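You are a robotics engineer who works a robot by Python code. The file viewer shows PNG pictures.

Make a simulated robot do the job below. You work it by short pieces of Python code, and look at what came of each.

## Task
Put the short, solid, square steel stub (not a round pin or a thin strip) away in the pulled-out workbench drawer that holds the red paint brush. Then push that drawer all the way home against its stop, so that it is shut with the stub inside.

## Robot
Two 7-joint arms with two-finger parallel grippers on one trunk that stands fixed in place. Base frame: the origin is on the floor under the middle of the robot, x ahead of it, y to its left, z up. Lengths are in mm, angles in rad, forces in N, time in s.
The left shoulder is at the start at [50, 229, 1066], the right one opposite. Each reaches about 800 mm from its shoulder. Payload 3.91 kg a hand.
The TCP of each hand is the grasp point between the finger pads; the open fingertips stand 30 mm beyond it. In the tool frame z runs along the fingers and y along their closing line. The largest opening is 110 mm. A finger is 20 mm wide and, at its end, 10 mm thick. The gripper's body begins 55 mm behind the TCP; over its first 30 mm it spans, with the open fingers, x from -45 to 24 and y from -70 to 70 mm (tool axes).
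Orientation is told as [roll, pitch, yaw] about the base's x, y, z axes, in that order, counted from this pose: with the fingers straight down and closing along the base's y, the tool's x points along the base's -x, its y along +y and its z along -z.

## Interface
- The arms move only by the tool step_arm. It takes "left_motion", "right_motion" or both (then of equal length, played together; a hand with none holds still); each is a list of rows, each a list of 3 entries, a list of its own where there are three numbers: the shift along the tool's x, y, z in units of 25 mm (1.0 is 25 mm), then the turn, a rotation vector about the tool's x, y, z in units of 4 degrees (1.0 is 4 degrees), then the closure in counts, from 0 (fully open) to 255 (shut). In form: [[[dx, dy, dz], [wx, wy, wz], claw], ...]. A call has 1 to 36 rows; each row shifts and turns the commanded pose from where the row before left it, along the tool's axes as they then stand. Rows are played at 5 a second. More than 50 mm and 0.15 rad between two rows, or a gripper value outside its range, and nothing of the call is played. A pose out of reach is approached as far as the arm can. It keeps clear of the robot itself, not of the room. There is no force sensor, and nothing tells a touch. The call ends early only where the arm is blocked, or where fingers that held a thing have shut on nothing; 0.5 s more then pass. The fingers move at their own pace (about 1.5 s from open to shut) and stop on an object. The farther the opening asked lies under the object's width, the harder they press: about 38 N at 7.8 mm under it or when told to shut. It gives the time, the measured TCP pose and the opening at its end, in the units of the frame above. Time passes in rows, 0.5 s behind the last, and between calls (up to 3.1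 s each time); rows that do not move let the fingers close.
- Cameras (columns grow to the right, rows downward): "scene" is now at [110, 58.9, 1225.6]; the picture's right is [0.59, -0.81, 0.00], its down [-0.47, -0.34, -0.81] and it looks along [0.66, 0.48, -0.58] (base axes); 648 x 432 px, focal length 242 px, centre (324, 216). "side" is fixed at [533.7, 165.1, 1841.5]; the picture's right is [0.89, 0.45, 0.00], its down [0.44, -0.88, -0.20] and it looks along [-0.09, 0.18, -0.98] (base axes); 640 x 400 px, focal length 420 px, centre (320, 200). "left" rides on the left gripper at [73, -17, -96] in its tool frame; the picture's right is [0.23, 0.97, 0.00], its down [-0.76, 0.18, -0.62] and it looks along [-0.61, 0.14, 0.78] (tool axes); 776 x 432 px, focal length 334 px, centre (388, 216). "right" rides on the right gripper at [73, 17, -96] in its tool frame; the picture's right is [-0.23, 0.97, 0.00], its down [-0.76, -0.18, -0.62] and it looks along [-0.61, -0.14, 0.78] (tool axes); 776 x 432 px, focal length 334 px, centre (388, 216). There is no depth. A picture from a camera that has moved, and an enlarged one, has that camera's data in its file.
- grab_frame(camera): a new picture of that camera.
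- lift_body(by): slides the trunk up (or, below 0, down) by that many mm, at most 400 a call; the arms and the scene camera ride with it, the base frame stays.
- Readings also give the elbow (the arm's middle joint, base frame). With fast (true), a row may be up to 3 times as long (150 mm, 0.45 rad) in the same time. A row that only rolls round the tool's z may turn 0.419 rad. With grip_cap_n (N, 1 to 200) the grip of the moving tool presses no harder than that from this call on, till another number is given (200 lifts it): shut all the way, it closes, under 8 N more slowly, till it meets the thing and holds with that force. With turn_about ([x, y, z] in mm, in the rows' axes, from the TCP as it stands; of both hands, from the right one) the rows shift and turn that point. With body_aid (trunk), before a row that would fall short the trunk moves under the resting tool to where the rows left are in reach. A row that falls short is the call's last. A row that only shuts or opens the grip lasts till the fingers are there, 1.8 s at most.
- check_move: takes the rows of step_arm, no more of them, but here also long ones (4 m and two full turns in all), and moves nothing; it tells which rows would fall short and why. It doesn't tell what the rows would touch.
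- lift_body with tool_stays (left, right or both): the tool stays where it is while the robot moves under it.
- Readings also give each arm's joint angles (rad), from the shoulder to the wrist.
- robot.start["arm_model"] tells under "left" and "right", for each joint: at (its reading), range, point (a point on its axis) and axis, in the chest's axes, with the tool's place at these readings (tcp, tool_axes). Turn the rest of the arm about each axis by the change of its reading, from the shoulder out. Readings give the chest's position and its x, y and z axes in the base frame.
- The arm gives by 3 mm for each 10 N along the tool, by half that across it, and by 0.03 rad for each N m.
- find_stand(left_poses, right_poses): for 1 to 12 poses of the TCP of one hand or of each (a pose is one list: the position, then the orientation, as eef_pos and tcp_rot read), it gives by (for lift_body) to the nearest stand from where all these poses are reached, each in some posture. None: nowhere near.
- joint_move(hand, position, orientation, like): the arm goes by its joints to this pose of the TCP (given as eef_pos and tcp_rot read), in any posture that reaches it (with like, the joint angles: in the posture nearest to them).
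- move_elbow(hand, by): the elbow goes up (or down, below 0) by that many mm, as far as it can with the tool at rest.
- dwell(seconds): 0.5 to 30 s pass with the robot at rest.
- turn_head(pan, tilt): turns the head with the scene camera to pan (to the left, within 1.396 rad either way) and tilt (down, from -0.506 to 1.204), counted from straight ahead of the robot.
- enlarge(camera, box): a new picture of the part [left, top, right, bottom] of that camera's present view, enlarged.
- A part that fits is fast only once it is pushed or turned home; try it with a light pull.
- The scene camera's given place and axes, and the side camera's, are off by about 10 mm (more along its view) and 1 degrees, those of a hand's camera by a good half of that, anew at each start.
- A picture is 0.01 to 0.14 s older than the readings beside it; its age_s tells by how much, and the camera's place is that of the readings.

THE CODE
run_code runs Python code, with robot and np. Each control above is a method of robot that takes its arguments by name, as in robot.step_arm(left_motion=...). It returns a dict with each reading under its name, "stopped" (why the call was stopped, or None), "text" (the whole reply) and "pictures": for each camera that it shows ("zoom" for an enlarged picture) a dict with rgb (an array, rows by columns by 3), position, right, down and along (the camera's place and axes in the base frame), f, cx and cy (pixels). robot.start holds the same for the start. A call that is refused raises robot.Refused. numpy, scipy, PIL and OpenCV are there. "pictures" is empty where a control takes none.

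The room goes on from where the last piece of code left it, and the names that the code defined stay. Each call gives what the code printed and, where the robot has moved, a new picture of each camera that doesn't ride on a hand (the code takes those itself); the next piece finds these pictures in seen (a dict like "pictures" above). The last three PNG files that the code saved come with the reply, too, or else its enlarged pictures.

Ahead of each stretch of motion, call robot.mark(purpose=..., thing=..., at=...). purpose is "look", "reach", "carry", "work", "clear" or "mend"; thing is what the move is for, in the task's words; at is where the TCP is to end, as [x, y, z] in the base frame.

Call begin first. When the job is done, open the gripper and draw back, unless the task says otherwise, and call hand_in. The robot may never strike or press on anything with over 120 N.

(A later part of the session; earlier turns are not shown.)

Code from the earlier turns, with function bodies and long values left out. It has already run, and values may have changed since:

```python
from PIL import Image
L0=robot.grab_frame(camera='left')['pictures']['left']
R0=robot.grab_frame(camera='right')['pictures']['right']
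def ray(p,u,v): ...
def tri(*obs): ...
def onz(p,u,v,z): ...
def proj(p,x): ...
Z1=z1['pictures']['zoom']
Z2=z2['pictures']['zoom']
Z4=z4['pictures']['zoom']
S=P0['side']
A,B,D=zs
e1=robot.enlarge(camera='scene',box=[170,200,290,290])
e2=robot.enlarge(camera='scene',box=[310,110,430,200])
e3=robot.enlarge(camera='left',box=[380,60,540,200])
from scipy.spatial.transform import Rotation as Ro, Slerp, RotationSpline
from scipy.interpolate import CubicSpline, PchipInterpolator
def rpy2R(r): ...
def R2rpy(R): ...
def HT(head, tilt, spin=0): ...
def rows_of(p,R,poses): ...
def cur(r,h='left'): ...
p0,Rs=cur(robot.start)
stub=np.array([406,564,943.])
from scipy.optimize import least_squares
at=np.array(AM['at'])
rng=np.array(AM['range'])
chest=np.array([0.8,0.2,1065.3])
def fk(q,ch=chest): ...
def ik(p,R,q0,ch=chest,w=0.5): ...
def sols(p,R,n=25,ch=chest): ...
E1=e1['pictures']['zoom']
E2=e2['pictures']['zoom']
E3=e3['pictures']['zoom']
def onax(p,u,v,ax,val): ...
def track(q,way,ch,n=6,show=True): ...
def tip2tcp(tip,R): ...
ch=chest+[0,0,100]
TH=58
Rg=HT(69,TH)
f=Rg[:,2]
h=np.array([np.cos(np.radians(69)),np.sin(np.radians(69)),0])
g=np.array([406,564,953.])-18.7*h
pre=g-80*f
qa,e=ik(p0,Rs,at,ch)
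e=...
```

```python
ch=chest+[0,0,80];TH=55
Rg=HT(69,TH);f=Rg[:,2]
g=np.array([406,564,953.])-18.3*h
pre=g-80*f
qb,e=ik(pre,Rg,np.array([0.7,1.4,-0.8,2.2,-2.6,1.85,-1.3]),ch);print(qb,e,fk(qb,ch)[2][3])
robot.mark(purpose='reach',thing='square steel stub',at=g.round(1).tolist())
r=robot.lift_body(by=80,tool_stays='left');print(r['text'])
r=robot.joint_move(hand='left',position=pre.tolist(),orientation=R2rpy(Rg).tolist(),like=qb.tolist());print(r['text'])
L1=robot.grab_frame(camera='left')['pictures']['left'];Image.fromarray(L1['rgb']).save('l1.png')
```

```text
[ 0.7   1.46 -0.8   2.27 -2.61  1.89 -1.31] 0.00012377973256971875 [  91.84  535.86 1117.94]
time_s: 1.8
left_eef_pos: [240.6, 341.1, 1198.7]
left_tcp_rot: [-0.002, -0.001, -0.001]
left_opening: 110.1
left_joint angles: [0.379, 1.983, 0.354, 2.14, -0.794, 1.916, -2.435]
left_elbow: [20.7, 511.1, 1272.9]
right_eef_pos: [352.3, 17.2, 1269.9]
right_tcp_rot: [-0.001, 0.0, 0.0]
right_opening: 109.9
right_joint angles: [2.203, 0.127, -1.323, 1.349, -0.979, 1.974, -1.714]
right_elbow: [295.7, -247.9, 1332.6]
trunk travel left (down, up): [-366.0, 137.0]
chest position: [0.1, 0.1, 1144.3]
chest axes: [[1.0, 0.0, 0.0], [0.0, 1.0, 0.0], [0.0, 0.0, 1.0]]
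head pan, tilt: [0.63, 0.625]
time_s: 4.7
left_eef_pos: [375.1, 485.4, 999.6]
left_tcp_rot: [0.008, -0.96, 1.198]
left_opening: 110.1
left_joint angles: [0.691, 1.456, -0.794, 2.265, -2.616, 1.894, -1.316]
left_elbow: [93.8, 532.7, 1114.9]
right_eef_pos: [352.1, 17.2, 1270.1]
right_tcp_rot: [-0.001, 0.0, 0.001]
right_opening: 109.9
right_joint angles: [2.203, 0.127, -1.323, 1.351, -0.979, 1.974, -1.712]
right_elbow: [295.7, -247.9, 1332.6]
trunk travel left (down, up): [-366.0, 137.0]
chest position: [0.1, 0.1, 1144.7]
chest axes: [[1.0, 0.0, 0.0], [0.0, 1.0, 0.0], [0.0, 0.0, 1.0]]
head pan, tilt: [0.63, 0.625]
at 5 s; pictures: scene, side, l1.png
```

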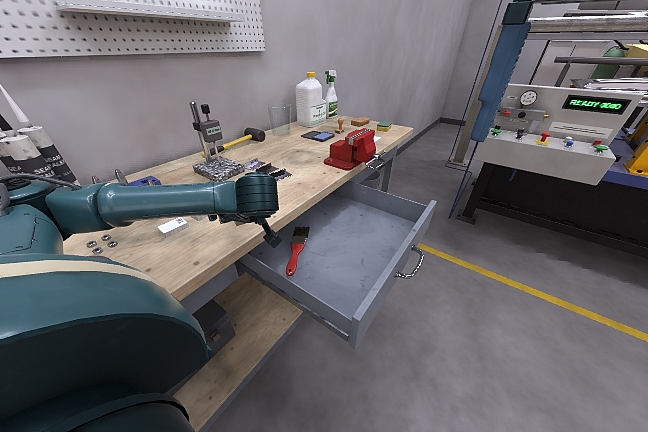

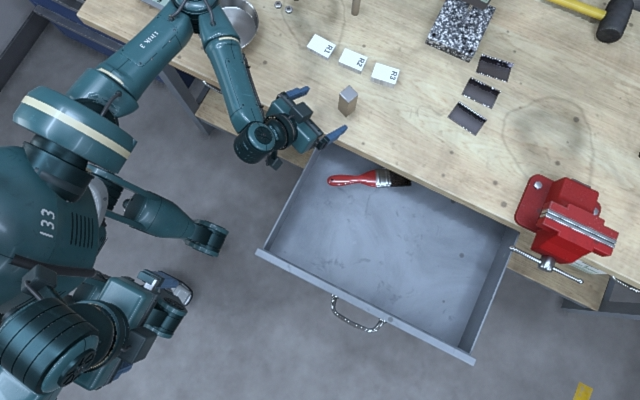

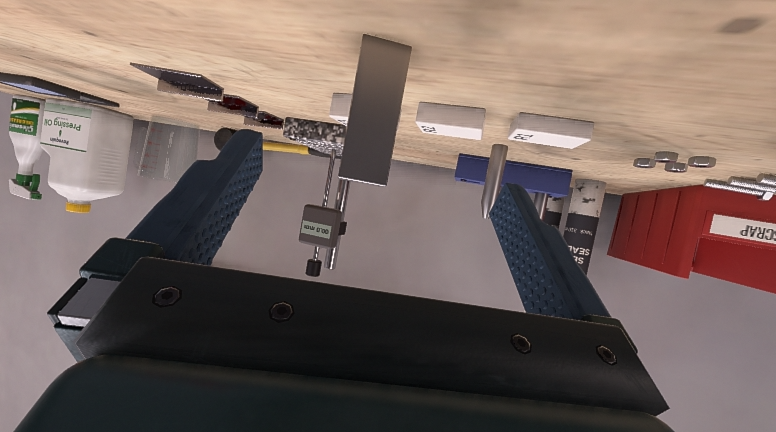

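```python
p1,R1=cur(r)
ZA=robot.enlarge(camera='left',box=[220,15,560,235])['pictures']['zoom']
ZS=robot.enlarge(camera='side',box=[230,70,390,170])['pictures']['zoom']
for a,b,c in [((242,299),(461,185),(339,178)),((209,266),(411,195),(386,185)),((233,354),(487,306),(363,33)),((203,322),(441,317),(412,46))]:
    print(tri((Z1,*a),(Z2,*b),(L1,*c)),tri((Z1,*a),(L1,*c)))
for y in (-55,55):
    for x in (-10,10):
        X=p1+R1@[x,y,30];print(x,y,proj(L1,X),proj(ZA,X),proj(ZS,X))
```

```text
(array([416.2, 543.7, 986.4]), [4.4, 2.0, 4.5]) (array([416.6, 543.7, 988. ]), [4.3, 4.3])
(array([390.2, 555. , 985.9]), [5.2, 1.6, 6.0]) (array([390.8, 554.5, 987.1]), [5.5, 5.5])
(array([415.7, 543.1, 904.4]), [4.1, 4.6, 6.2]) (array([416.6, 541.1, 909.6]), [4.2, 4.2])
(array([389.4, 555.1, 904.2]), [4.7, 4.0, 6.9]) (array([390.5, 552.6, 909.2]), [5.2, 5.2])
-10 -55 [259.55 168.17] [131.85 300.77] [473.71 226.62]
10 -55 [259.26 124.95] [131.27 215.9 ] [456.31 251.12]
-10 55 [497.54 214.24] [599.22 391.24] [336.08  86.11]
10 55 [517.   179.41] [637.43 322.85] [321.12 112.37]
at 5 s; pictures: 038_zoom.png, 039_zoom.png
```

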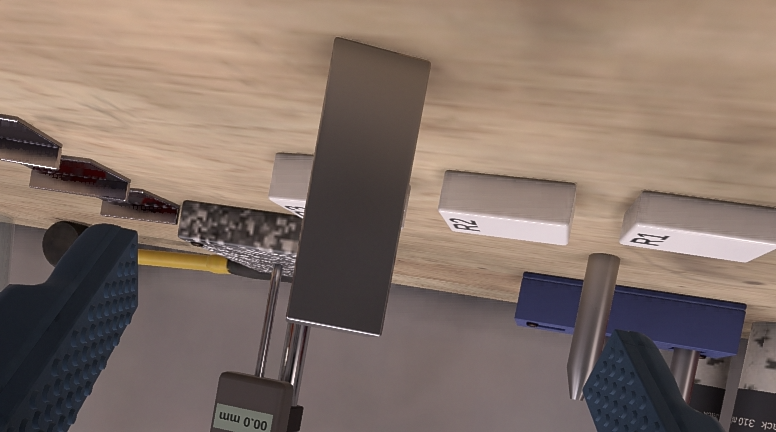

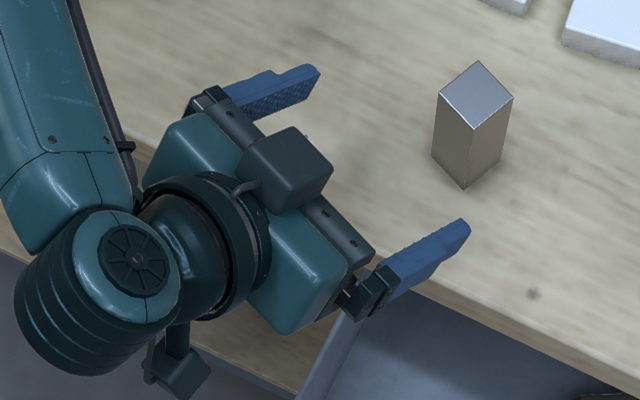

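```python
C1=seen['scene']
obs={
 't0':[('side',Z1,246,237),('scene',Z2,399,179)],
 't1':[('side',Z1,278,270),('scene',Z2,448,169)],
 't2':[('side',Z1,242,299),('scene',Z2,461,185),('left',ZA,286,320)],
 't3':[('side',Z1,209,266),('scene',Z2,411,195),('left',ZA,382,336)],
 'b2':[('side',Z1,233,354),('scene',Z2,487,306),('left',ZA,335,37)],
 'b3':[('side',Z1,203,322),('scene',Z2,441,317),('left',ZA,431,61)],
 'R1a':[('side',Z1,168,139),('scene',Z2,233,302),('left',ZA,620,241)],
 'R1b':[('side',Z1,91,97),('scene',Z2,130,340),('left',ZA,776,256)][:2],
 'R2a':[('side',Z1,286,187),('scene',Z2,354,243),('left',ZA,439,207)],
 'R2b':[('side',Z1,206,151),('scene',Z2,273,277),('left',ZA,571,221)],
 'R2c':[('side',Z1,230,102),('scene',Z2,239,259),('left',ZA,567,245)],
 'R2d':[('side',Z1,311,136),('scene',Z2,320,226),('left',ZA,452,232)],
 'ffo':[('side',B,583,342),('scene',Z4,536,88)],
 'ffi':[('side',B,591,319),('scene',Z4,525,85)],
 'fno':[('side',A,133,336),('scene',Z4,363,337),('left',L0,240,113)],
 'fni':[('side',A,141,321),('scene',Z4,348,328),('left',L0,257,115)],
 'spot':[('side',B,286,177),('scene',Z4,487,146),('right',R0,521,240)],
 'fl1':[('side',D,159,217),('scene',Z4,363,125)],
 'fl2':[('side',D,129,39),('scene',Z4,281,123)],
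 'hole':[('side',A,325,151),('scene',Z4,201,239),('left',E3,225,314),('right',R0,694,17)],
 'hf1':[('side',B,87,94),('scene',Z4,449,243),('right',R0,505,159)],
 'hf2':[('side',B,258,182),('scene',Z4,485,187),('right',R0,505,218)],
}
obs['R1a']=obs['R1a'][:2]
obs['R1d']=[('side',Z1,196,92),('scene',Z2,203,280),('left',ZA,620,241)]
known=[('left',ZA,137,305,p1+R1@[-9,-55,30]),('left',ZA,137,231,p1+R1@[9,-55,30]),('left',ZA,584,392,p1+R1@[-9,55,30]),('left',ZA,617,330,p1+R1@[9,55,30]),
       ('side',ZS,461,219,p1+R1@[-9,-55,30]),('side',ZS,320,75,p1+R1@[-9,55,30])]
cams=['side','scene','left','right']
def corr(p,c):
    M=np.array([p['right'],p['down'],p['along']]).T;M2=M@Ro.from_rotvec(c[3:]).as_matrix()
    return dict(p,position=np.array(p['position'])+M@c[:3],right=M2[:,0],down=M2[:,1],along=M2[:,2])
def BA():
    names=list(obs);x0=np.r_[np.zeros(24),np.concatenate([tri(*[o[1:] for o in obs[n]])[0] for n in names])]
    def res(x):
        cc={k:x[6*i:6*i+6]*[1,1,1,.001,.001,.001] for i,k in enumerate(cams)};o=[]
        for k in cams:
            s=1 if k in('side','scene') else .55
            o+=list(cc[k]/(s*np.array([7,7,10,.012,.012,.012])))
        for i,n in enumerate(names):
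            for k,p,u,v in obs[n]: o+=list((proj(corr(p,cc[k]),x[24+3*i:27+3*i])-[u,v])/1.5)
        for k,p,u,v,X in known: o+=list((proj(corr(p,cc[k]),X)-[u,v])/3)
        return np.array(o)
    s=least_squares(res,x0,loss='soft_l1');x=s.x
    cc={k:x[6*i:6*i+6]*[1,1,1,.001,.001,.001] for i,k in enumerate(cams)}
    print('rms',np.sqrt(np.mean(s.fun**2)),'max',abs(s.fun).max())
    for k in cams: print(k,cc[k][:3],np.degrees(cc[k][3:]))
    return cc,{n:x[24+3*i:27+3*i] for i,n in enumerate(names)}
cc,X=BA()
for n in X: print(n,X[n])
top=np.mean([X['t%d'%i] for i in range(4)],0);print(top)
for a,b in (('t3','t0'),('t2','t1'),('t3','t2'),('t0','t1'),('b3','b2')):
    d=X[b]-X[a];print(np.linalg.norm(d),np.degrees(np.arctan2(d[1],d[0])))
```

```text
rms 0.45398798019375736 max 3.519472092481711
side [0.29 1.38 8.06] [-0.15  0.51 -0.03]
scene [-4.73 -0.47 10.44] [ 0.46  0.49 -0.02]
left [ 2.23 -0.53 -7.55] [-0.06 -0.22  0.22]
right [ 2.54 -0.23  4.19] [-0.05  0.08  0.07]
t0 [406.14 582.9  984.11]
t1 [432.87 571.92 984.25]
t2 [421.83 544.75 985.29]
t3 [394.66 555.47 984.86]
b2 [422.1  545.56 901.03]
b3 [395.03 556.84 900.85]
R1a [319.07 657.46 913.35]
R1b [260.33 660.98 914.64]
R2a [404.76 658.35 918.72]
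R2b [346.36 658.19 917.9 ]
R2c [345.7  696.13 920.06]
R2d [403.83 697.49 920.71]
ffo [921.95 165.84 858.28]
ffi [921.   180.76 858.94]
fno [375.35 166.58 853.85]
fni [375.87 182.04 852.74]
spot [715.97 173.46 859.09]
fl1 [833.6  401.35 751.88]
fl2 [758.69 521.17 749.4 ]
hole [448.35 426.68 761.56]
hf1 [584.07 162.76 801.02]
hf2 [711.3  162.33 801.83]
R1d [321.22 695.99 915.06]
[413.88 563.76 984.63]
29.74051239248954 67.28123584930637
29.351609030988655 67.88159119829838
29.212105795378307 -21.54085890160554
28.89651411668562 -22.31979792861695
29.31955337287626 -22.617291595384202
at 5 s; pictures: none, as the robot has not moved
```

```python
def path(p,R,way,n,c0,c1=None,cs=(0,1)):
    """smooth rows through the waypoints [(pos,R),...]"""
    P=np.array([p]+[w[0] for w in way],float);Rr=[R]+[w[1] for w in way]
    s=[0]
    for i in range(len(way)):
        s.append(s[-1]+np.hypot(np.linalg.norm(P[i+1]-P[i]),250*Ro.from_matrix(Rr[i].T@Rr[i+1]).magnitude())+1e-6)
    s=np.array(s)/s[-1]
    Rm=Rr[len(Rr)//2]
    W=np.array([Ro.from_matrix(Q@Rm.T).as_rotvec() for Q in Rr])
    fp=PchipInterpolator(s,P);fw=PchipInterpolator(s,W)
    t=(np.arange(n)+.5)/n;v=np.sin(np.pi/2*np.minimum(1,np.minimum(t,1-t)/.3));u=np.cumsum(v)/v.sum()
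    c1=c0 if c1 is None else c1
    return [(fp(a),Ro.from_rotvec(fw(a)).as_matrix()@Rm,c0+(c1-c0)*np.clip((a-cs[0])/(cs[1]-cs[0]),0,1)) for a in np.clip(u,0,1)]
def brief(r):
    print('stopped',r['stopped'],'t',r['time_s'])
    for k in ('left_eef_pos','left_tcp_rot','left_opening','left_joint angles','left_elbow','chest position'): print('  ',k,r[k])
HD=68;Rg=HT(HD,TH);f=Rg[:,2];h=np.array([np.cos(np.radians(HD)),np.sin(np.radians(HD)),0])
g=np.array([414,564.2,953.])-18.5*h
robot.mark(purpose='reach',thing='square steel stub',at=g.round(1).tolist())
Rp=HT(100,TH-90);Ra=HT(65,55);Rb=HT(75,75)
poses=[(g,Rg,0),(g+[0,-10,50],Rg,0),([520,300,900],Rp,0),([520,300,780],Rp,0),([515,280,915],HT(90,-10),0),([490,110,905],HT(70,35),0),(tip2tcp([510,135,780],Ra),Ra,0),(tip2tcp([510,545,780],Rb),Rb,0)]
print(robot.check_move(left_motion=rows_of(p1,R1,poses))['text'])
r=robot.step_arm(left_motion=rows_of(p1,R1,path(p1,R1,[(g,Rg)],6,0)));brief(r);print(g,R2rpy(Rg))
L2=robot.grab_frame(camera='left')['pictures']['left'];Image.fromarray(L2['rgb']).save('l2.png')
ZS2=robot.enlarge(camera='side',box=[270,50,430,150])['pictures']['zoom'];Image.fromarray(ZS2['rgb']).save('s2.png')
```

```text
every row is in reach
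stopped None t 6.3
   left_eef_pos [407.9, 546.3, 952.1]
   left_tcp_rot [-0.009, -0.962, 1.196]
   left_opening 110.1
   left_joint angles [0.607, 1.48, -0.85, 2.032, -2.695, 1.59, -1.328]
   left_elbow [83.0, 537.7, 1116.3]
   chest position [0.1, 0.1, 1144.7]
[407.07 547.05 953.  ] [ 0.   -0.96  1.19]
at 6 s; pictures: scene, side, l2.png, s2.png
```

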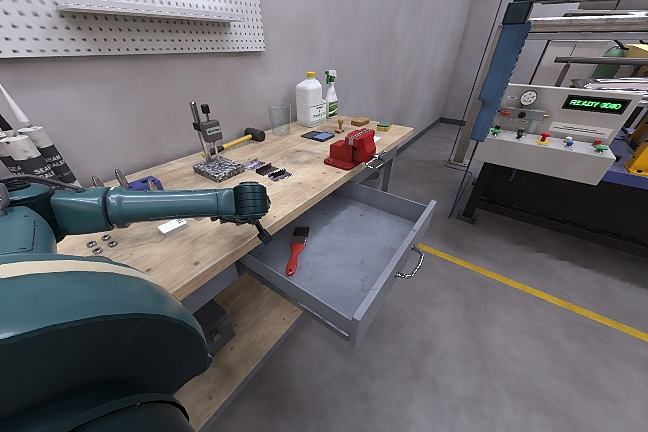

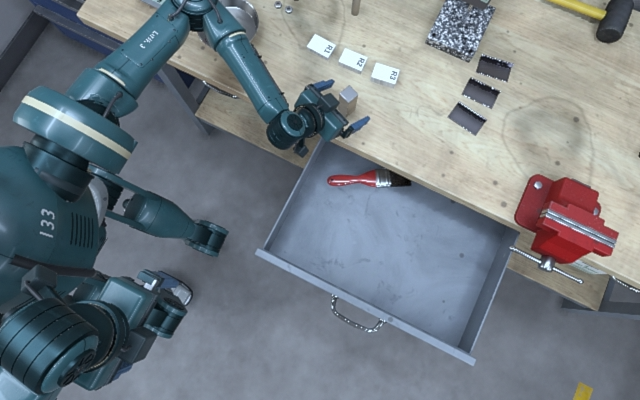

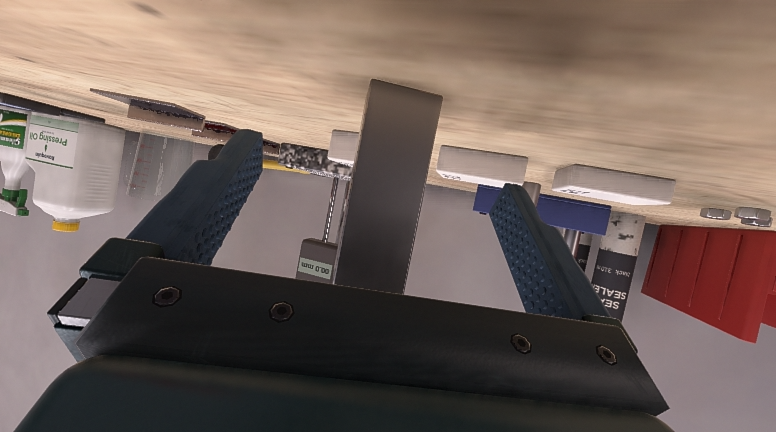

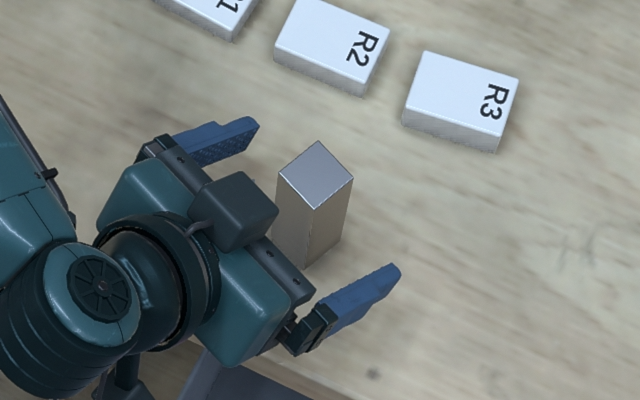

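```python
p2,R2=cur(r)
obs['b2'].append(('left',L2,371,78));obs['b3'].append(('left',L2,443,96))
obs['R2a'].append(('left',L2,436,171));obs['R2b'].append(('left',L2,524,180));obs['R1d'].append(('left',L2,552,189))
known+= [('side',ZS2,392,264,p2+R2@[-9,-55,30]),('side',ZS2,260,126,p2+R2@[-9,55,30])]
cc,X=BA()
top=np.mean([X['t%d'%i] for i in range(4)],0);print(top,X['b2'],X['b3'],X['fl1'],X['fl2'],X['hole'])
print('stub centre in tool',R2.T@(top-[0,0,42]-p2),'along heading',(top-p2)@h, R2.T@((X['b2']+X['b3'])/2-p2))
```

```text
rms 0.4667332994211396 max 3.3896008656873087
side [0.28 0.8  8.14] [-0.2   0.49  0.06]
scene [-5.39 -0.46 10.14] [ 0.45  0.58 -0.01]
left [ 2.43 -0.41 -7.68] [-0.01 -0.29  0.17]
right [ 2.2  -0.26  4.15] [-0.05  0.06  0.07]
[413.97 563.48 984.58] [422.22 545.28 900.91] [395.09 556.45 900.89] [833.22 400.19 752.31] [758.54 520.05 749.71] [448.09 426.03 761.53]
stub centre in tool [-2.6   0.82 20.37] along heading 18.19937647723753 [39.41  1.27 32.98]
at 6 s; pictures: none, as the robot has not moved
```

```python
r=robot.step_arm(left_motion=[[[0,0,0],[0,0,0],255]]);brief(r)
L3=robot.grab_frame(camera='left')['pictures']['left'];Image.fromarray(L3['rgb']).save('l3.png')
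ZS3=robot.enlarge(camera='side',box=[290,60,400,130])['pictures']['zoom'];Image.fromarray(ZS3['rgb']).save('s3.png')
p3,R3=cur(r)
Rp=HT(95,TH-90)
way=[(p3+[2,-8,45],R3),([465,420,990],HT(78,22)),([530,300,915],HT(93,-28)),([535,285,825],Rp)]
poses=path(p3,R3,way,22,255);rows=rows_of(p3,R3,poses)
print(max(np.linalg.norm(a[0])*25 for a in rows),max(np.radians(np.linalg.norm(a[1])*4) for a in rows))
print(robot.check_move(left_motion=rows)['text'])
q=np.array(r['left_joint angles']);ch=np.array(r['chest position'])
for p,R,_ in poses:
    q,e=ik(p,R,q,ch);J=fk(q,ch)[2]
    print(p.round(),'cam',(p+R@[73,-17,-96]).round(),'stub end',(p+R@[32,0,44]).round(),'wrist',J[5].round(),'elbow',J[3].round(),q)
```

```text
stopped None t 7.7
   left_eef_pos [408.1, 546.1, 952.1]
   left_tcp_rot [-0.008, -0.962, 1.194]
   left_opening 29.8
   left_joint angles [0.607, 1.48, -0.85, 2.032, -2.695, 1.59, -1.33]
   left_elbow [84.7, 536.0, 1118.4]
   chest position [0.2, 0.1, 1144.7]
28.015276432105384 0.1434918508126436
every row is in reach
[408. 546. 957.] cam [379. 428. 952.] stub end [415. 562. 906.] wrist [ 349.  401. 1066.] elbow [  86.  536. 1118.] [ 0.62  1.48 -0.84  2.04 -2.68  1.6  -1.34]
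[408. 544. 974.] cam [379. 426. 969.] stub end [415. 560. 922.] wrist [ 350.  400. 1082.] elbow [  85.  537. 1121.] [ 0.64  1.49 -0.82  2.05 -2.66  1.63 -1.38]
[410. 540. 994.] cam [380. 422. 989.] stub end [416. 557. 943.] wrist [ 351.  396. 1103.] elbow [  86.  537. 1123.] [ 0.68  1.49 -0.79  2.07 -2.63  1.67 -1.42]
[412. 533. 997.] cam [383. 414. 993.] stub end [419. 549. 945.] wrist [ 354.  389. 1107.] elbow [  92.  536. 1118.] [ 0.7   1.46 -0.78  2.07 -2.62  1.71 -1.43]
[418. 518. 997.] cam [391. 399. 999.] stub end [423. 532. 944.] wrist [ 364.  379. 1115.] elbow [ 106.  532. 1105.] [ 0.73  1.4  -0.76  2.06 -2.59  1.78 -1.45]
[428. 497. 996.] cam [ 404.  378. 1010.] stub end [431. 505. 942.] wrist [ 382.  368. 1128.] elbow [ 129.  524. 1088.] [ 0.79  1.3  -0.74  2.01 -2.52  1.87 -1.47]
[440. 471. 994.] cam [ 422.  355. 1024.] stub end [440. 474. 940.] wrist [ 405.  358. 1143.] elbow [ 156.  512. 1073.] [ 0.86  1.19 -0.72  1.94 -2.44  1.97 -1.47]
[452. 446. 992.] cam [ 440.  334. 1038.] stub end [450. 441. 938.] wrist [ 428.  353. 1156.] elbow [ 181.  502. 1072.] [ 0.97  1.12 -0.78  1.86 -2.31  2.01 -1.42]
[463. 424. 990.] cam [ 457.  318. 1050.] stub end [460. 413. 937.] wrist [ 447.  350. 1165.] elbow [ 198.  494. 1076.] [ 1.05  1.07 -0.83  1.78 -2.18  2.01 -1.35]
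[472. 406. 988.] cam [ 471.  306. 1058.] stub end [469. 388. 936.] wrist [ 461.  351. 1169.] elbow [ 210.  485. 1071.] [ 1.06  1.01 -0.8   1.72 -2.1   2.01 -1.31]
[483. 387. 983.] cam [ 485.  297. 1065.] stub end [480. 363. 934.] wrist [ 475.  355. 1170.] elbow [ 221.  476. 1064.] [ 1.05  0.96 -0.76  1.65 -2.03  1.99 -1.28]
[493. 369. 976.] cam [ 500.  290. 1069.] stub end [490. 339. 931.] wrist [ 489.  361. 1166.] elbow [ 229.  467. 1057.] [ 1.04  0.92 -0.72  1.58 -1.96  1.96 -1.24]
[503. 351. 967.] cam [ 514.  286. 1069.] stub end [501. 315. 926.] wrist [ 501.  368. 1156.] elbow [ 235.  459. 1048.] [ 1.02  0.88 -0.68  1.51 -1.89  1.92 -1.21]
[512. 335. 956.] cam [ 526.  283. 1066.] stub end [512. 294. 920.] wrist [ 511.  375. 1142.] elbow [ 239.  452. 1038.] [ 0.98  0.84 -0.64  1.45 -1.83  1.87 -1.19]
[520. 320. 944.] cam [ 536.  282. 1058.] stub end [521. 276. 912.] wrist [ 518.  381. 1124.] elbow [ 240.  445. 1028.] [ 0.95  0.81 -0.61  1.4  -1.78  1.81 -1.18]
[526. 308. 929.] cam [ 544.  282. 1047.] stub end [528. 261. 902.] wrist [ 523.  386. 1103.] elbow [ 240.  439. 1017.] [ 0.91  0.78 -0.58  1.36 -1.74  1.75 -1.19]
[530. 300. 914.] cam [ 548.  282. 1033.] stub end [533. 251. 890.] wrist [ 525.  389. 1082.] elbow [ 238.  435. 1007.] [ 0.86  0.76 -0.56  1.33 -1.71  1.7  -1.2 ]
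[532. 293. 892.] cam [ 551.  281. 1012.] stub end [536. 243. 871.] wrist [ 526.  391. 1055.] elbow [234. 431. 996.] [ 0.82  0.74 -0.54  1.29 -1.7   1.65 -1.23]
[534. 289. 866.] cam [552. 281. 986.] stub end [538. 239. 846.] wrist [ 526.  392. 1025.] elbow [230. 426. 985.] [ 0.78  0.72 -0.54  1.25 -1.7   1.59 -1.27]
[535. 287. 844.] cam [552. 282. 964.] stub end [539. 236. 825.] wrist [ 526.  393. 1001.] elbow [228. 421. 977.] [ 0.74  0.7  -0.54  1.22 -1.7   1.55 -1.31]
[535. 285. 830.] cam [552. 282. 950.] stub end [539. 234. 812.] wrist [526. 393. 986.] elbow [226. 418. 972.] [ 0.73  0.69 -0.54  1.19 -1.7   1.52 -1.34]
[535. 285. 825.] cam [552. 282. 946.] stub end [539. 234. 807.] wrist [525. 394. 981.] elbow [226. 417. 971.] [ 0.72  0.68 -0.54  1.18 -1.7   1.51 -1.35]
at 8 s; pictures: scene, side, l3.png, s3.png
```

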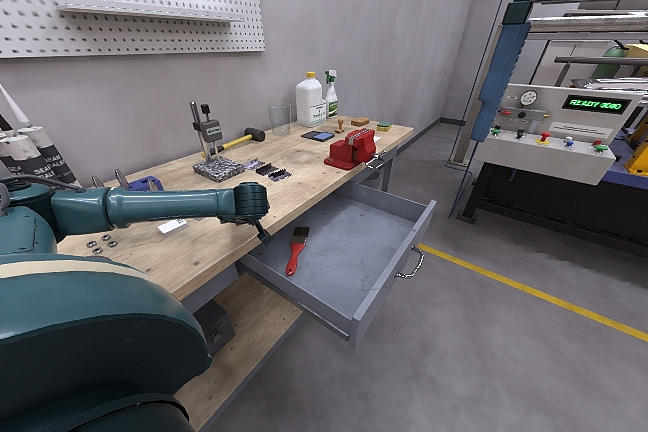

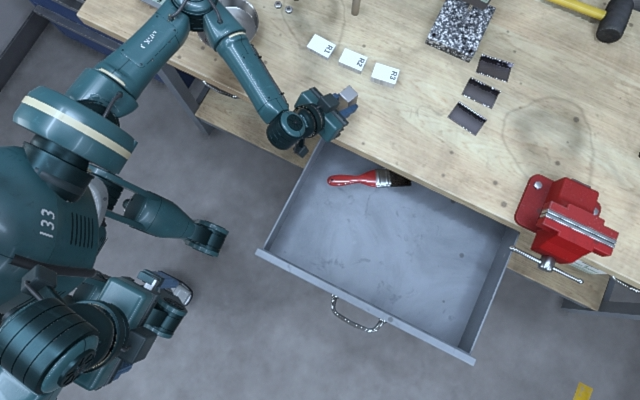

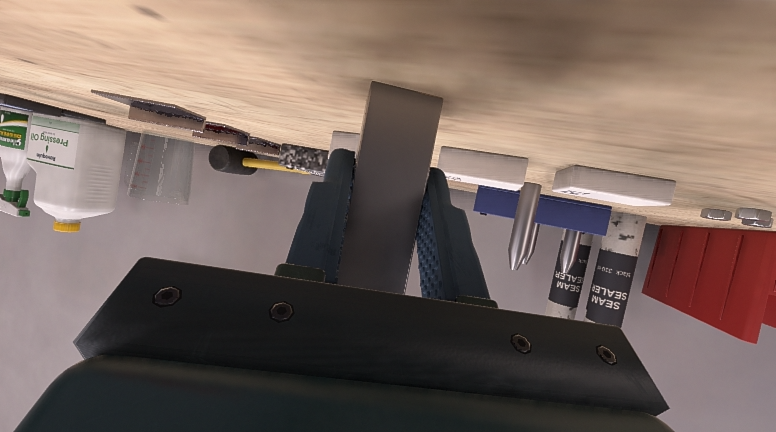

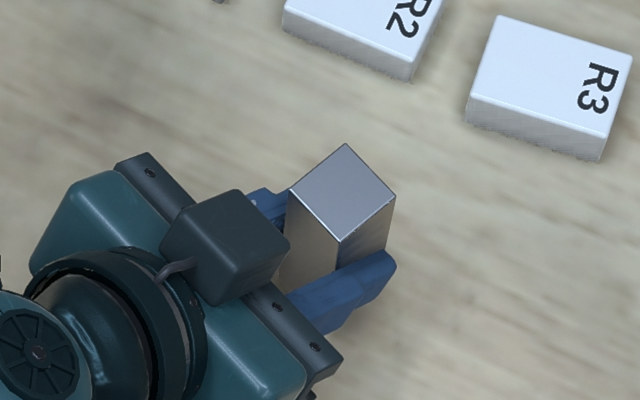

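```python
way=[(p3+[2,-8,42],R3),([465,425,980],HT(82,12)),([530,303,905],HT(94,-31)),([535,287,818],Rp)]
poses=path(p3,R3,way,23,255);rows=rows_of(p3,R3,poses)
mx=max(np.radians(np.linalg.norm(a[1])*4) for a in rows);print(mx)
if mx>0.149:
    poses=path(p3,R3,way,25,255);rows=rows_of(p3,R3,poses)
t=robot.check_move(left_motion=rows)['text'];print(t)
if 'every row' in t:
    robot.mark(purpose='carry',thing='square steel stub',at=[535,287,783])
    r=robot.step_arm(left_motion=rows);brief(r);print(R2rpy(Rp))
    L4=robot.grab_frame(camera='left')['pictures']['left'];Image.fromarray(L4['rgb']).save('l4.png')
    u,v=proj(C1,[535,275,790]).round().astype(int).tolist()
    ZC4=robot.enlarge(camera='scene',box=[u-60,v-40,u+60,v+40])['pictures']['zoom'];Image.fromarray(ZC4['rgb']).save('c4.png')
    ZS4=robot.enlarge(camera='side',box=[260,130,460,280])['pictures']['zoom'];Image.fromarray(ZS4['rgb']).save('s4.png')
```

```text
0.15250136058258998
every row is in reach
stopped None t 13.7
   left_eef_pos [534.0, 286.4, 819.3]
   left_tcp_rot [-0.002, 0.608, 1.656]
   left_opening 29.7
   left_joint angles [0.819, 0.775, -0.798, 1.164, -1.518, 1.379, -1.363]
   left_elbow [229.1, 436.5, 997.4]
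   chest position [0.0, -0.1, 1145.9]
[0.   0.61 1.66]
at 14 s; pictures: scene, side, l4.png, c4.png, s4.png
```

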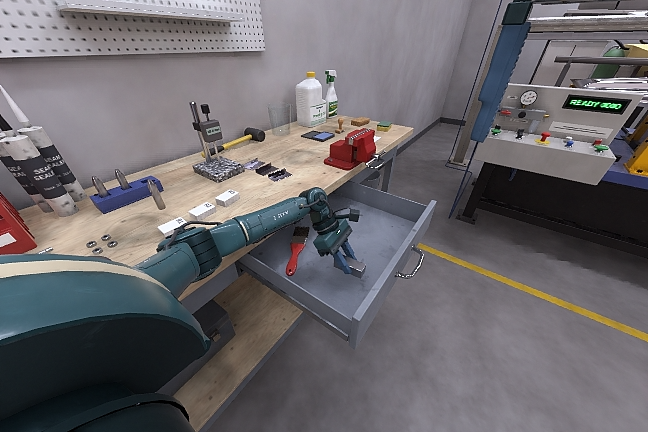

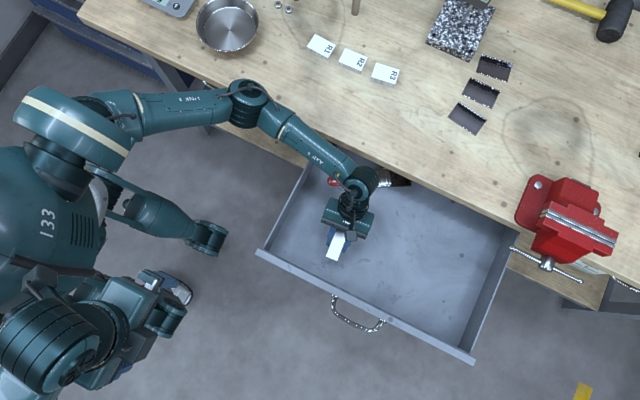

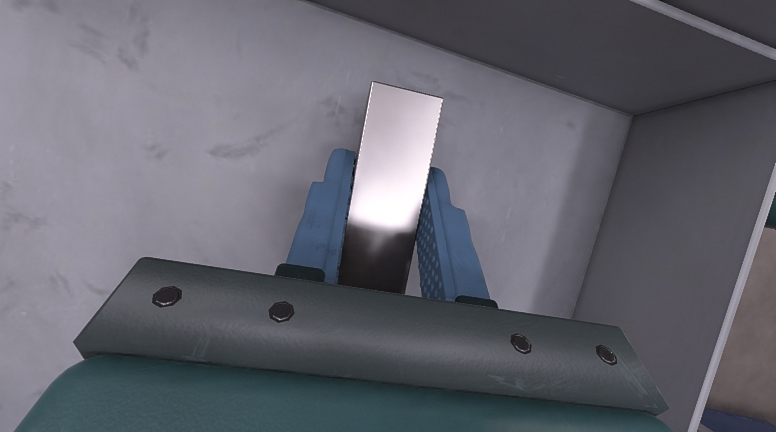

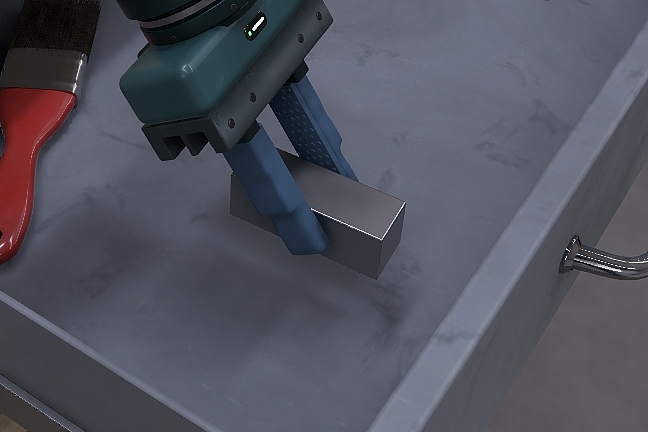

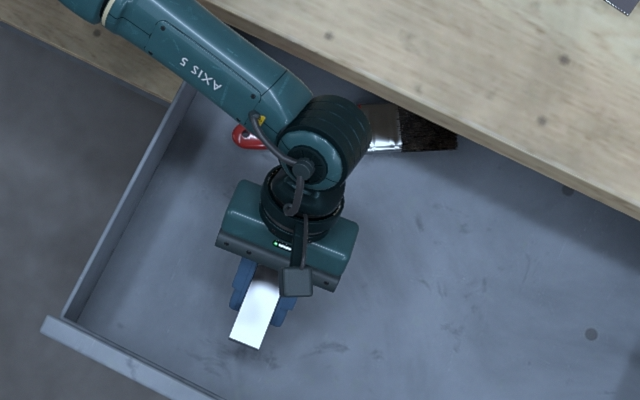

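```python
import cv2
p4,R4=cur(r)
def held(n): return p4+R4@(R3.T@(X[n]-p3))
known+=[('scene',ZC4,406,202,held('b2')),('scene',ZC4,383,238,held('b3')),('side',ZS4,258,350,held('b2')),('side',ZS4,229,337,held('b3'))]
obs['m1']=[('left',L4,155,150),('side',ZS4,378,355)]
obs['m2']=[('left',L4,240,148),('side',A,403,352)]
cc,X=BA();print(X['m1'],X['m2'],X['fl1'],X['fl2'],held('b2'),held('b3'),held('t0'),held('t1'))
def rect(p,z,xr,yr,s=1.):
    xs,ys=np.meshgrid(np.arange(*xr,s),np.arange(*yr,s));d=np.stack([xs,ys,np.full_like(xs,z)],-1)-p['position']
    w=d@p['along'];u=p['cx']+p['f']*(d@p['right'])/w-.5;v=p['cy']+p['f']*(d@p['down'])/w-.5
    return cv2.remap(p['rgb'].astype(np.float32).mean(-1),u.astype(np.float32),v.astype(np.float32),cv2.INTER_LINEAR)
def hp(a): return cv2.GaussianBlur(a,(0,0),1.5)-cv2.GaussianBlur(a,(0,0),8)
for z in range(742,760,2):
    a=hp(rect(corr(L4,cc['left']),z,(600,740),(205,300)));o=[]
    for k,pp in (('side',ZS4),('scene',Z4)):
        b=hp(rect(corr(pp,cc[k]),z,(590,750),(195,310)))
        m=cv2.matchTemplate(b,a,cv2.TM_CCOEFF_NORMED);_,mx,_,loc=cv2.minMaxLoc(m);o.append((round(mx,2),loc[0]-10,loc[1]-10))
    print(z,o)
```

```text
rms 0.495689209771331 max 3.7609737311634226
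side [-0.68  1.93  3.29] [-0.2  0.5  0.2]
scene [-5.34 -1.31  6.53] [0.21 0.67 0.19]
left [ 2.71 -0.16 -7.83] [ 0.12 -0.38  0.24]
right [ 0.37 -0.4   3.54] [ 0.01 -0.07  0.12]
[659.63 288.59 740.27] [614.6  274.14 742.91] [836.09 398.97 747.62] [761.   519.92 745.36] [551.57 236.16 814.88] [522.25 233.74 814.55] [516.31 316.79 785.84] [545.24 319.2  786.14]
742 [(0.02, 10, -10), (0.32, 10, 9)]
744 [(0.03, 10, -10), (0.3, 10, 8)]
746 [(0.04, 10, 4), (0.26, 10, 8)]
748 [(0.04, 10, 5), (0.25, 10, 7)]
750 [(0.04, 10, 4), (0.24, 10, 6)]
752 [(0.03, 10, 3), (0.25, 10, 5)]
754 [(0.03, 10, 2), (0.26, 10, 5)]
756 [(0.02, 10, 1), (0.25, 10, 4)]
758 [(0.02, 10, 0), (0.24, 10, 3)]
at 14 s; pictures: none, as the robot has not moved
```

```python
ZF=robot.enlarge(camera='side',box=[330,215,450,290])['pictures']['zoom']
ims=[]
for k,pp in (('left',L4),('side',ZF),('scene',ZC4)):
    a=rect(corr(pp,cc[k]),746,(570,720),(200,380),.5)
    a=cv2.GaussianBlur(a,(0,0),1)-cv2.medianBlur(a.astype(np.uint8),61)
    ims.append(np.clip(128+a*7,0,255))
Image.fromarray(np.hstack(ims).astype(np.uint8)).save('rect.png')
ZL=robot.enlarge(camera='left',box=[0,0,360,260])['pictures']['zoom'];Image.fromarray(ZL['rgb']).save('zl.png')
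```

```text
at 14 s; pictures: rect.png, zl.png
```

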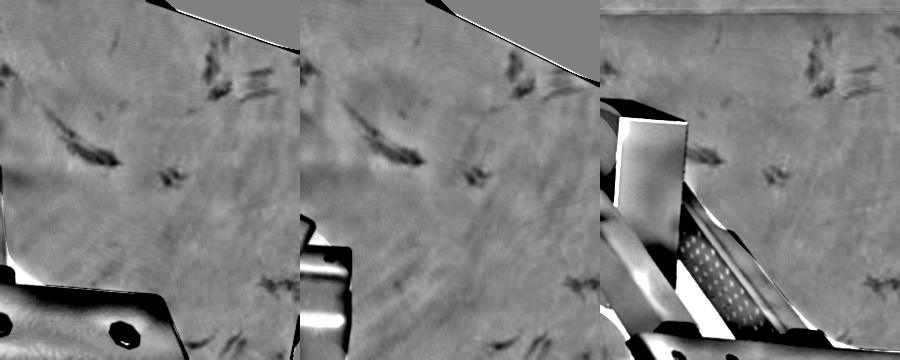

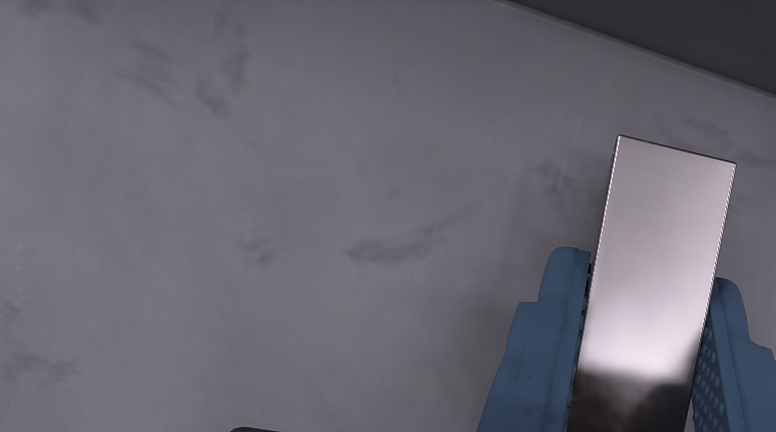

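```python
obs.pop('m1');obs.pop('m2')
for i,(x,y) in enumerate([(656,288),(679,245),(700,242),(627,279),(708,343),(680,365)]):
    a=hp(rect(corr(L4,cc['left']),746,(x-25,x+25),(y-25,y+25),.5))[30:70,30:70]
    o=[('left',L4,*proj(corr(L4,cc['left']),[x,y,746]))]
    for k,pp in (('side',ZF),('scene',ZC4)):
        if k=='scene' and y>300: continue
        b=hp(rect(corr(pp,cc[k]),746,(x-25,x+25),(y-25,y+25),.5))[20:80,20:80]
        m=cv2.matchTemplate(b,a,cv2.TM_CCOEFF_NORMED);_,mx,_,loc=cv2.minMaxLoc(m);dx,dy=(loc[0]-10)/2,(loc[1]-10)/2
        print(i,k,round(mx,2),dx,dy)
        if mx>.6: o.append((k,pp,*proj(corr(pp,cc[k]),[x+dx,y+dy,746])))
    if len(o)>1: obs['m%d'%i]=o
cc,X=BA()
for n in X:
    if n[0] in 'mfh': print(n,X[n])
print(held('b2'),held('b3'),held('t0'),held('t1'))
```

```text
0 side 0.97 2.0 -0.5
0 scene 0.95 2.0 -0.5
1 side 0.93 1.5 -0.5
1 scene 0.99 1.5 -1.0
2 side 0.12 -2.0 5.0
2 scene 0.94 2.0 -1.5
3 side 0.99 2.0 -0.5
3 scene 0.98 1.5 -0.5
4 side 0.44 1.5 -0.5
5 side 0.98 2.5 0.5
rms 0.4725218284447024 max 3.627482560343348
side [1.13 2.75 4.56] [-0.14  0.37  0.25]
scene [-4.78 -2.29  7.12] [0.08 0.6  0.27]
left [ 2.8  -0.13 -8.16] [ 0.14 -0.43  0.35]
right [ 0.49 -0.8   3.83] [ 0.06 -0.07  0.14]
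ffo [923.29 161.48 853.48]
ffi [922.39 176.51 854.14]
fno [373.4  164.65 852.99]
fni [373.99 180.15 851.95]
fl1 [834.96 398.82 746.56]
fl2 [759.99 519.66 744.51]
hole [447.58 425.21 759.68]
hf1 [582.8  159.81 798.6 ]
hf2 [710.78 158.84 798.56]
m0 [656.97 287.65 745.16]
m1 [679.58 244.43 745.4 ]
m2 [701.94 241.1  744.07]
m3 [627.96 278.72 744.84]
m5 [681.68 365.6  744.25]
[551.52 236.04 815.15] [522.19 233.67 814.79] [516.46 316.72 786.07] [545.37 319.04 786.38]
at 14 s; pictures: none, as the robot has not moved
```

```python
tgt=p4+[0,0,-41.5]
robot.mark(purpose='carry',thing='square steel stub',at=tgt.round(1).tolist())
poses=[(p4+[0,0,-d],R4,255) for d in (7,19,30,37,40,41.5)]
r=robot.step_arm(left_motion=rows_of(p4,R4,poses));brief(r);print(tgt)
L5=robot.grab_frame(camera='left')['pictures']['left'];Image.fromarray(L5['rgb']).save('l5.png')
ZC5=robot.enlarge(camera='scene',box=[u-60,v-40,u+60,v+40])['pictures']['zoom'];Image.fromarray(ZC5['rgb']).save('c5.png')
```

```text
stopped None t 15.1
   left_eef_pos [535.2, 287.3, 779.3]
   left_tcp_rot [-0.002, 0.608, 1.654]
   left_opening 29.7
   left_joint angles [0.785, 0.728, -0.813, 1.065, -1.527, 1.328, -1.45]
   left_elbow [228.2, 425.2, 984.5]
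   chest position [-0.3, -0.3, 1146.0]
[534.  286.4 777.8]
at 15 s; pictures: scene, side, l5.png, c5.png
```

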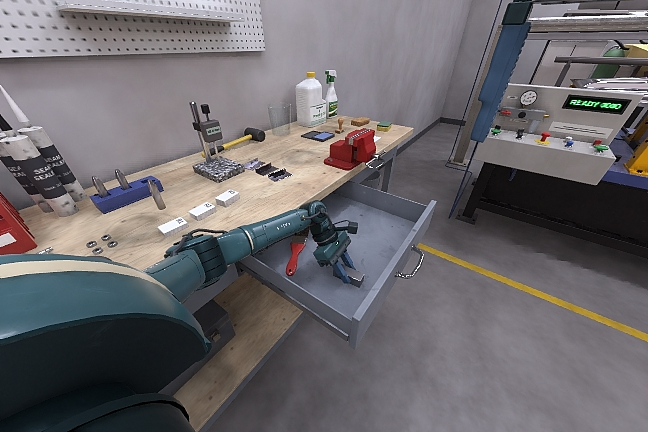

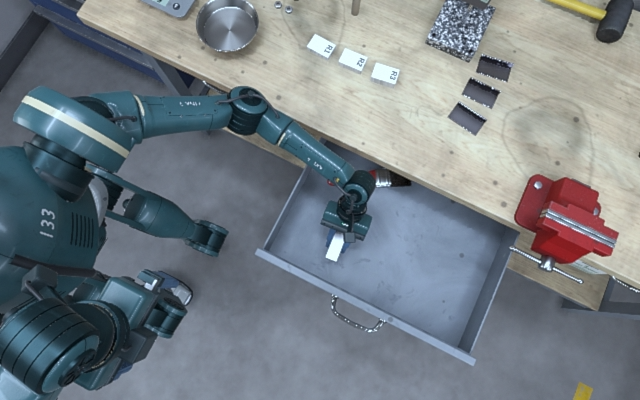

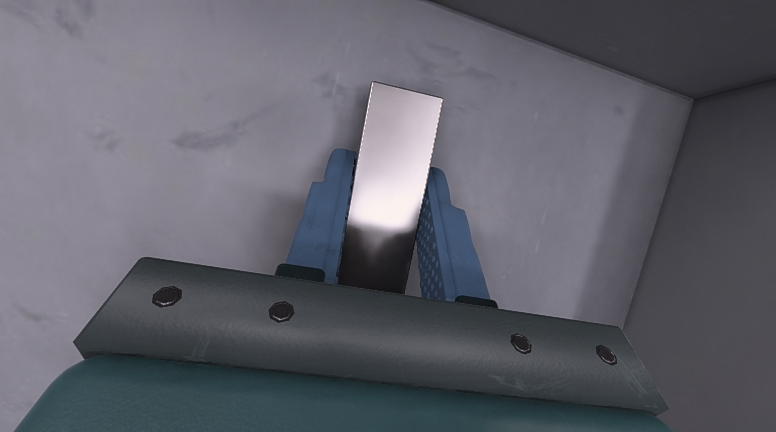

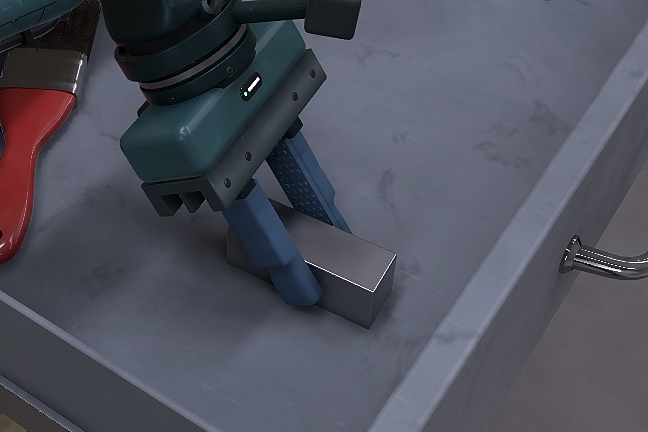

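```python
p5,R5=cur(r)
cmd_p=np.array([535,287,818-41.5]);cmd_R=Rp
CP=np.array([-9,10,30.])
def c2tcp(c,R): return np.array(c,float)-R@CP
PX,PZ=525,778
Ra=HT(63,57);Rb=HT(75,75)
def pushR(y): return Slerp([0,1],Ro.from_matrix([Ra,Rb]))(np.clip((y-165)/(470-165),0,1)).as_matrix()
way=[(p5+[0,5,70],R5),([530,245,915],HT(86,-10)),([515,135,908],HT(70,25)),([510,95,850],HT(65,45)),(c2tcp([PX,143,PZ],Ra),Ra)]
poses=path(p5,R5,way,22,128,255,(.3,.8));rows=rows_of(p5,R5,poses)
print(max(np.linalg.norm(a[0])*25 for a in rows),max(np.radians(np.linalg.norm(a[1])*4) for a in rows))
pp=[(c2tcp([PX,y,PZ],pushR(y)),pushR(y),255) for y in (165,240,320,400,470,520,560)]
print(robot.check_move(left_motion=rows_of(p5,R5,poses+pp))['text'])
q=np.array(r['left_joint angles']);ch=np.array(r['chest position'])
for p,R,c in poses+pp:
    q,e=ik(p,R,q,ch);J=fk(q,ch)[2]
    print(round(c),'tip',(p+R@[0,0,30]).round(),'cam',(p+R@[73,-17,-96]).round(),'box',(p+R@[-45,0,-55]).round(),'wrist',J[5].round(),'elbow',J[3].round(),q)
```

```text
25.132068437602044 0.14715277810426364
every row is in reach
128 tip [537. 271. 760.] cam [552. 284. 905.] box [529. 356. 804.] wrist [526. 396. 940.] elbow [230. 425. 987.] [ 0.79  0.73 -0.81  1.07 -1.53  1.33 -1.44]
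128 tip [537. 273. 774.] cam [552. 286. 919.] box [529. 358. 818.] wrist [526. 398. 955.] elbow [229. 430. 992.] [ 0.8   0.75 -0.81  1.1  -1.52  1.35 -1.42]
128 tip [537. 275. 796.] cam [552. 288. 941.] box [529. 360. 840.] wrist [526. 400. 976.] elbow [228. 436. 999.] [ 0.82  0.78 -0.8   1.15 -1.51  1.38 -1.38]
128 tip [537. 275. 819.] cam [552. 289. 965.] box [529. 360. 863.] wrist [ 526.  400. 1000.] elbow [ 228.  442. 1007.] [ 0.85  0.8  -0.79  1.2  -1.5   1.42 -1.33]
128 tip [536. 274. 840.] cam [552. 284. 986.] box [530. 358. 886.] wrist [ 526.  395. 1024.] elbow [ 230.  445. 1015.] [ 0.88  0.82 -0.79  1.24 -1.51  1.45 -1.28]
128 tip [535. 266. 860.] cam [ 551.  262. 1006.] box [531. 346. 914.] wrist [ 529.  370. 1054.] elbow [ 239.  444. 1027.] [ 0.95  0.82 -0.83  1.31 -1.58  1.51 -1.2 ]
128 tip [533. 256. 877.] cam [ 548.  230. 1020.] box [532. 327. 941.] wrist [ 531.  331. 1083.] elbow [ 253.  437. 1038.] [ 1.03  0.78 -0.89  1.38 -1.68  1.59 -1.12]
135 tip [530. 244. 885.] cam [ 545.  198. 1024.] box [534. 305. 959.] wrist [ 532.  290. 1100.] elbow [ 269.  425. 1046.] [ 1.1   0.74 -0.96  1.42 -1.77  1.67 -1.06]
149 tip [528. 231. 885.] cam [ 539.  170. 1018.] box [534. 284. 965.] wrist [ 531.  254. 1104.] elbow [ 281.  412. 1050.] [ 1.14  0.69 -1.02  1.45 -1.85  1.72 -1.03]
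164 tip [526. 215. 884.] cam [ 532.  140. 1010.] box [533. 259. 970.] wrist [ 526.  214. 1104.] elbow [ 293.  397. 1053.] [ 1.17  0.63 -1.08  1.48 -1.92  1.77 -0.99]
179 tip [524. 197. 884.] cam [ 523.  109. 1001.] box [531. 232. 973.] wrist [ 518.  173. 1102.] elbow [ 305.  380. 1055.] [ 1.2   0.57 -1.15  1.5  -2.    1.81 -0.96]
194 tip [522. 178. 883.] cam [512.  79. 990.] box [528. 203. 976.] wrist [ 508.  132. 1097.] elbow [ 317.  360. 1057.] [ 1.22  0.5  -1.22  1.51 -2.07  1.86 -0.93]
208 tip [520. 161. 882.] cam [503.  52. 978.] box [525. 176. 977.] wrist [ 498.   94. 1090.] elbow [ 327.  339. 1059.] [ 1.25  0.42 -1.29  1.51 -2.14  1.9  -0.91]
223 tip [519. 147. 881.] cam [494.  29. 964.] box [521. 151. 977.] wrist [ 487.   60. 1080.] elbow [ 335.  318. 1061.] [ 1.27  0.35 -1.35  1.5  -2.2   1.94 -0.9 ]
238 tip [519. 133. 872.] cam [487.   8. 942.] box [517. 128. 968.] wrist [ 477.   27. 1060.] elbow [ 340.  295. 1059.] [ 1.27  0.28 -1.43  1.47 -2.27  1.97 -0.88]
253 tip [518. 120. 854.] cam [480. -10. 909.] box [512. 105. 949.] wrist [ 465.   -3. 1028.] elbow [ 343.  271. 1052.] [ 1.26  0.2  -1.52  1.41 -2.35  1.98 -0.85]
255 tip [519. 114. 834.] cam [476. -20. 875.] box [508.  91. 927.] wrist [455. -23. 993.] elbow [ 342.  251. 1043.] [ 1.23  0.13 -1.6   1.35 -2.42  1.97 -0.83]
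255 tip [521. 116. 816.] cam [474. -20. 845.] box [506.  86. 906.] wrist [449. -32. 962.] elbow [ 339.  238. 1034.] [ 1.21  0.09 -1.67  1.29 -2.48  1.96 -0.82]
255 tip [524. 121. 798.] cam [476. -16. 818.] box [507.  86. 886.] wrist [448. -34. 933.] elbow [ 336.  229. 1026.] [ 1.18  0.06 -1.73  1.22 -2.53  1.93 -0.82]
255 tip [528. 127. 783.] cam [478. -10. 796.] box [509.  88. 869.] wrist [447. -33. 910.] elbow [ 333.  223. 1018.] [ 1.16  0.04 -1.77  1.16 -2.57  1.91 -0.81]
255 tip [531. 132. 774.] cam [480.  -5. 783.] box [510.  91. 858.] wrist [448. -31. 895.] elbow [ 330.  219. 1013.] [ 1.14  0.03 -1.8   1.12 -2.59  1.89 -0.81]
255 tip [532. 134. 770.] cam [481.  -3. 778.] box [510.  92. 854.] wrist [448. -30. 890.] elbow [ 329.  218. 1011.] [ 1.14  0.03 -1.8   1.11 -2.6   1.88 -0.81]
255 tip [532. 156. 770.] cam [481.  19. 778.] box [510. 114. 854.] wrist [448.  -8. 890.] elbow [ 330.  240. 1014.] [ 1.14  0.1  -1.81  1.18 -2.6   1.87 -0.8 ]
255 tip [532. 232. 770.] cam [488.  92. 766.] box [511. 183. 850.] wrist [454.  55. 875.] elbow [ 326.  287. 1017.] [ 1.15  0.25 -1.85  1.26 -2.64  1.87 -0.78]
255 tip [533. 313. 770.] cam [497. 172. 754.] box [512. 257. 845.] wrist [462. 125. 859.] elbow [ 316.  330. 1023.] [ 1.16  0.39 -1.9   1.28 -2.68  1.84 -0.77]
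255 tip [534. 394. 769.] cam [506. 253. 742.] box [514. 332. 840.] wrist [471. 196. 842.] elbow [ 303.  363. 1027.] [ 1.16  0.51 -1.95  1.24 -2.73  1.77 -0.76]
255 tip [534. 465. 769.] cam [514. 325. 731.] box [516. 397. 835.] wrist [479. 260. 826.] elbow [ 292.  383. 1027.] [ 1.14  0.58 -1.98  1.13 -2.77  1.69 -0.76]
255 tip [534. 515. 769.] cam [514. 375. 731.] box [516. 447. 835.] wrist [479. 310. 826.] elbow [ 281.  402. 1033.] [ 1.15  0.65 -2.    1.1  -2.79  1.58 -0.78]
255 tip [534. 555. 769.] cam [514. 415. 731.] box [516. 487. 835.] wrist [479. 350. 826.] elbow [ 273.  414. 1035.] [ 1.14  0.7  -2.01  1.04 -2.8   1.48 -0.79]
at 15 s; pictures: scene, side
```

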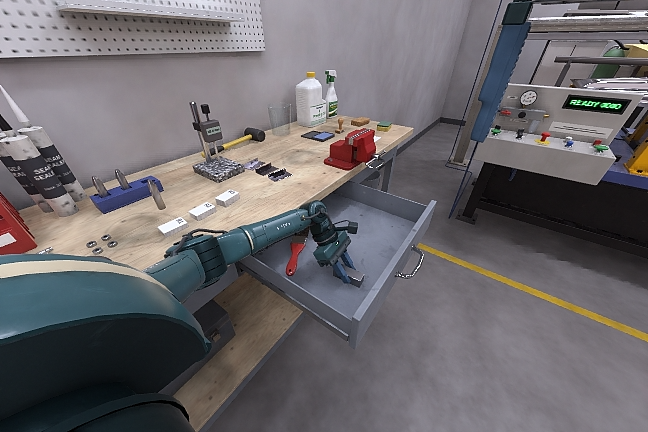

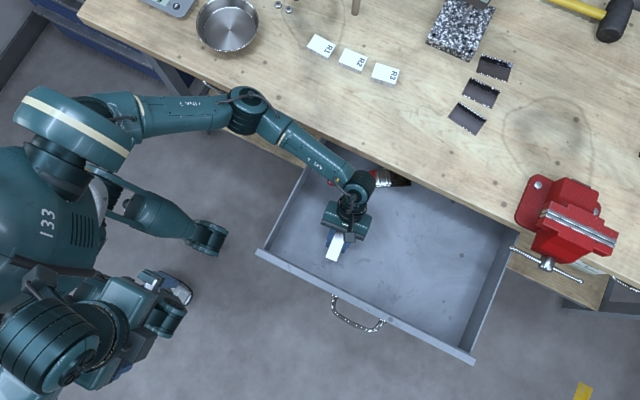

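```python
robot.mark(purpose='clear',thing='square steel stub',at=p5.round(1).tolist())
r=robot.step_arm(left_motion=[[[0,0,0],[0,0,0],128]]);brief(r)
if r['left_opening']>45:
    p6,R6=cur(r)
    poses=path(p6,R6,way,23,128,255,(.3,.8))
    robot.mark(purpose='reach',thing='workbench drawer',at=way[-1][0].round(1).tolist())
    r=robot.step_arm(left_motion=rows_of(p6,R6,poses));brief(r);print(way[-1][0],R2rpy(Ra))
    L7=robot.grab_frame(camera='left')['pictures']['left'];Image.fromarray(L7['rgb']).save('l7.png')
    ZS7=robot.enlarge(camera='side',box=[220,180,460,330])['pictures']['zoom'];Image.fromarray(ZS7['rgb']).save('s7.png')
```

```text
stopped None t 16.5
   left_eef_pos [534.9, 287.8, 777.4]
   left_tcp_rot [-0.001, 0.61, 1.656]
   left_opening 54.9
   left_joint angles [0.784, 0.724, -0.813, 1.056, -1.527, 1.325, -1.457]
   left_elbow [228.2, 425.2, 984.5]
   chest position [-0.5, -0.3, 1145.9]
stopped None t 21.5
   left_eef_pos [520.1, 110.5, 788.4]
   left_tcp_rot [-0.004, -0.995, 1.103]
   left_opening 0.0
   left_joint angles [1.302, -0.031, -2.087, 1.121, -2.279, 1.768, -0.668]
   left_elbow [347.5, 202.6, 1054.5]
   chest position [-0.3, -0.5, 1146.0]
[520.26 111.67 786.79] [ 0.   -0.99  1.1 ]
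at 21 s; pictures: scene, side, l7.png, s7.png
```

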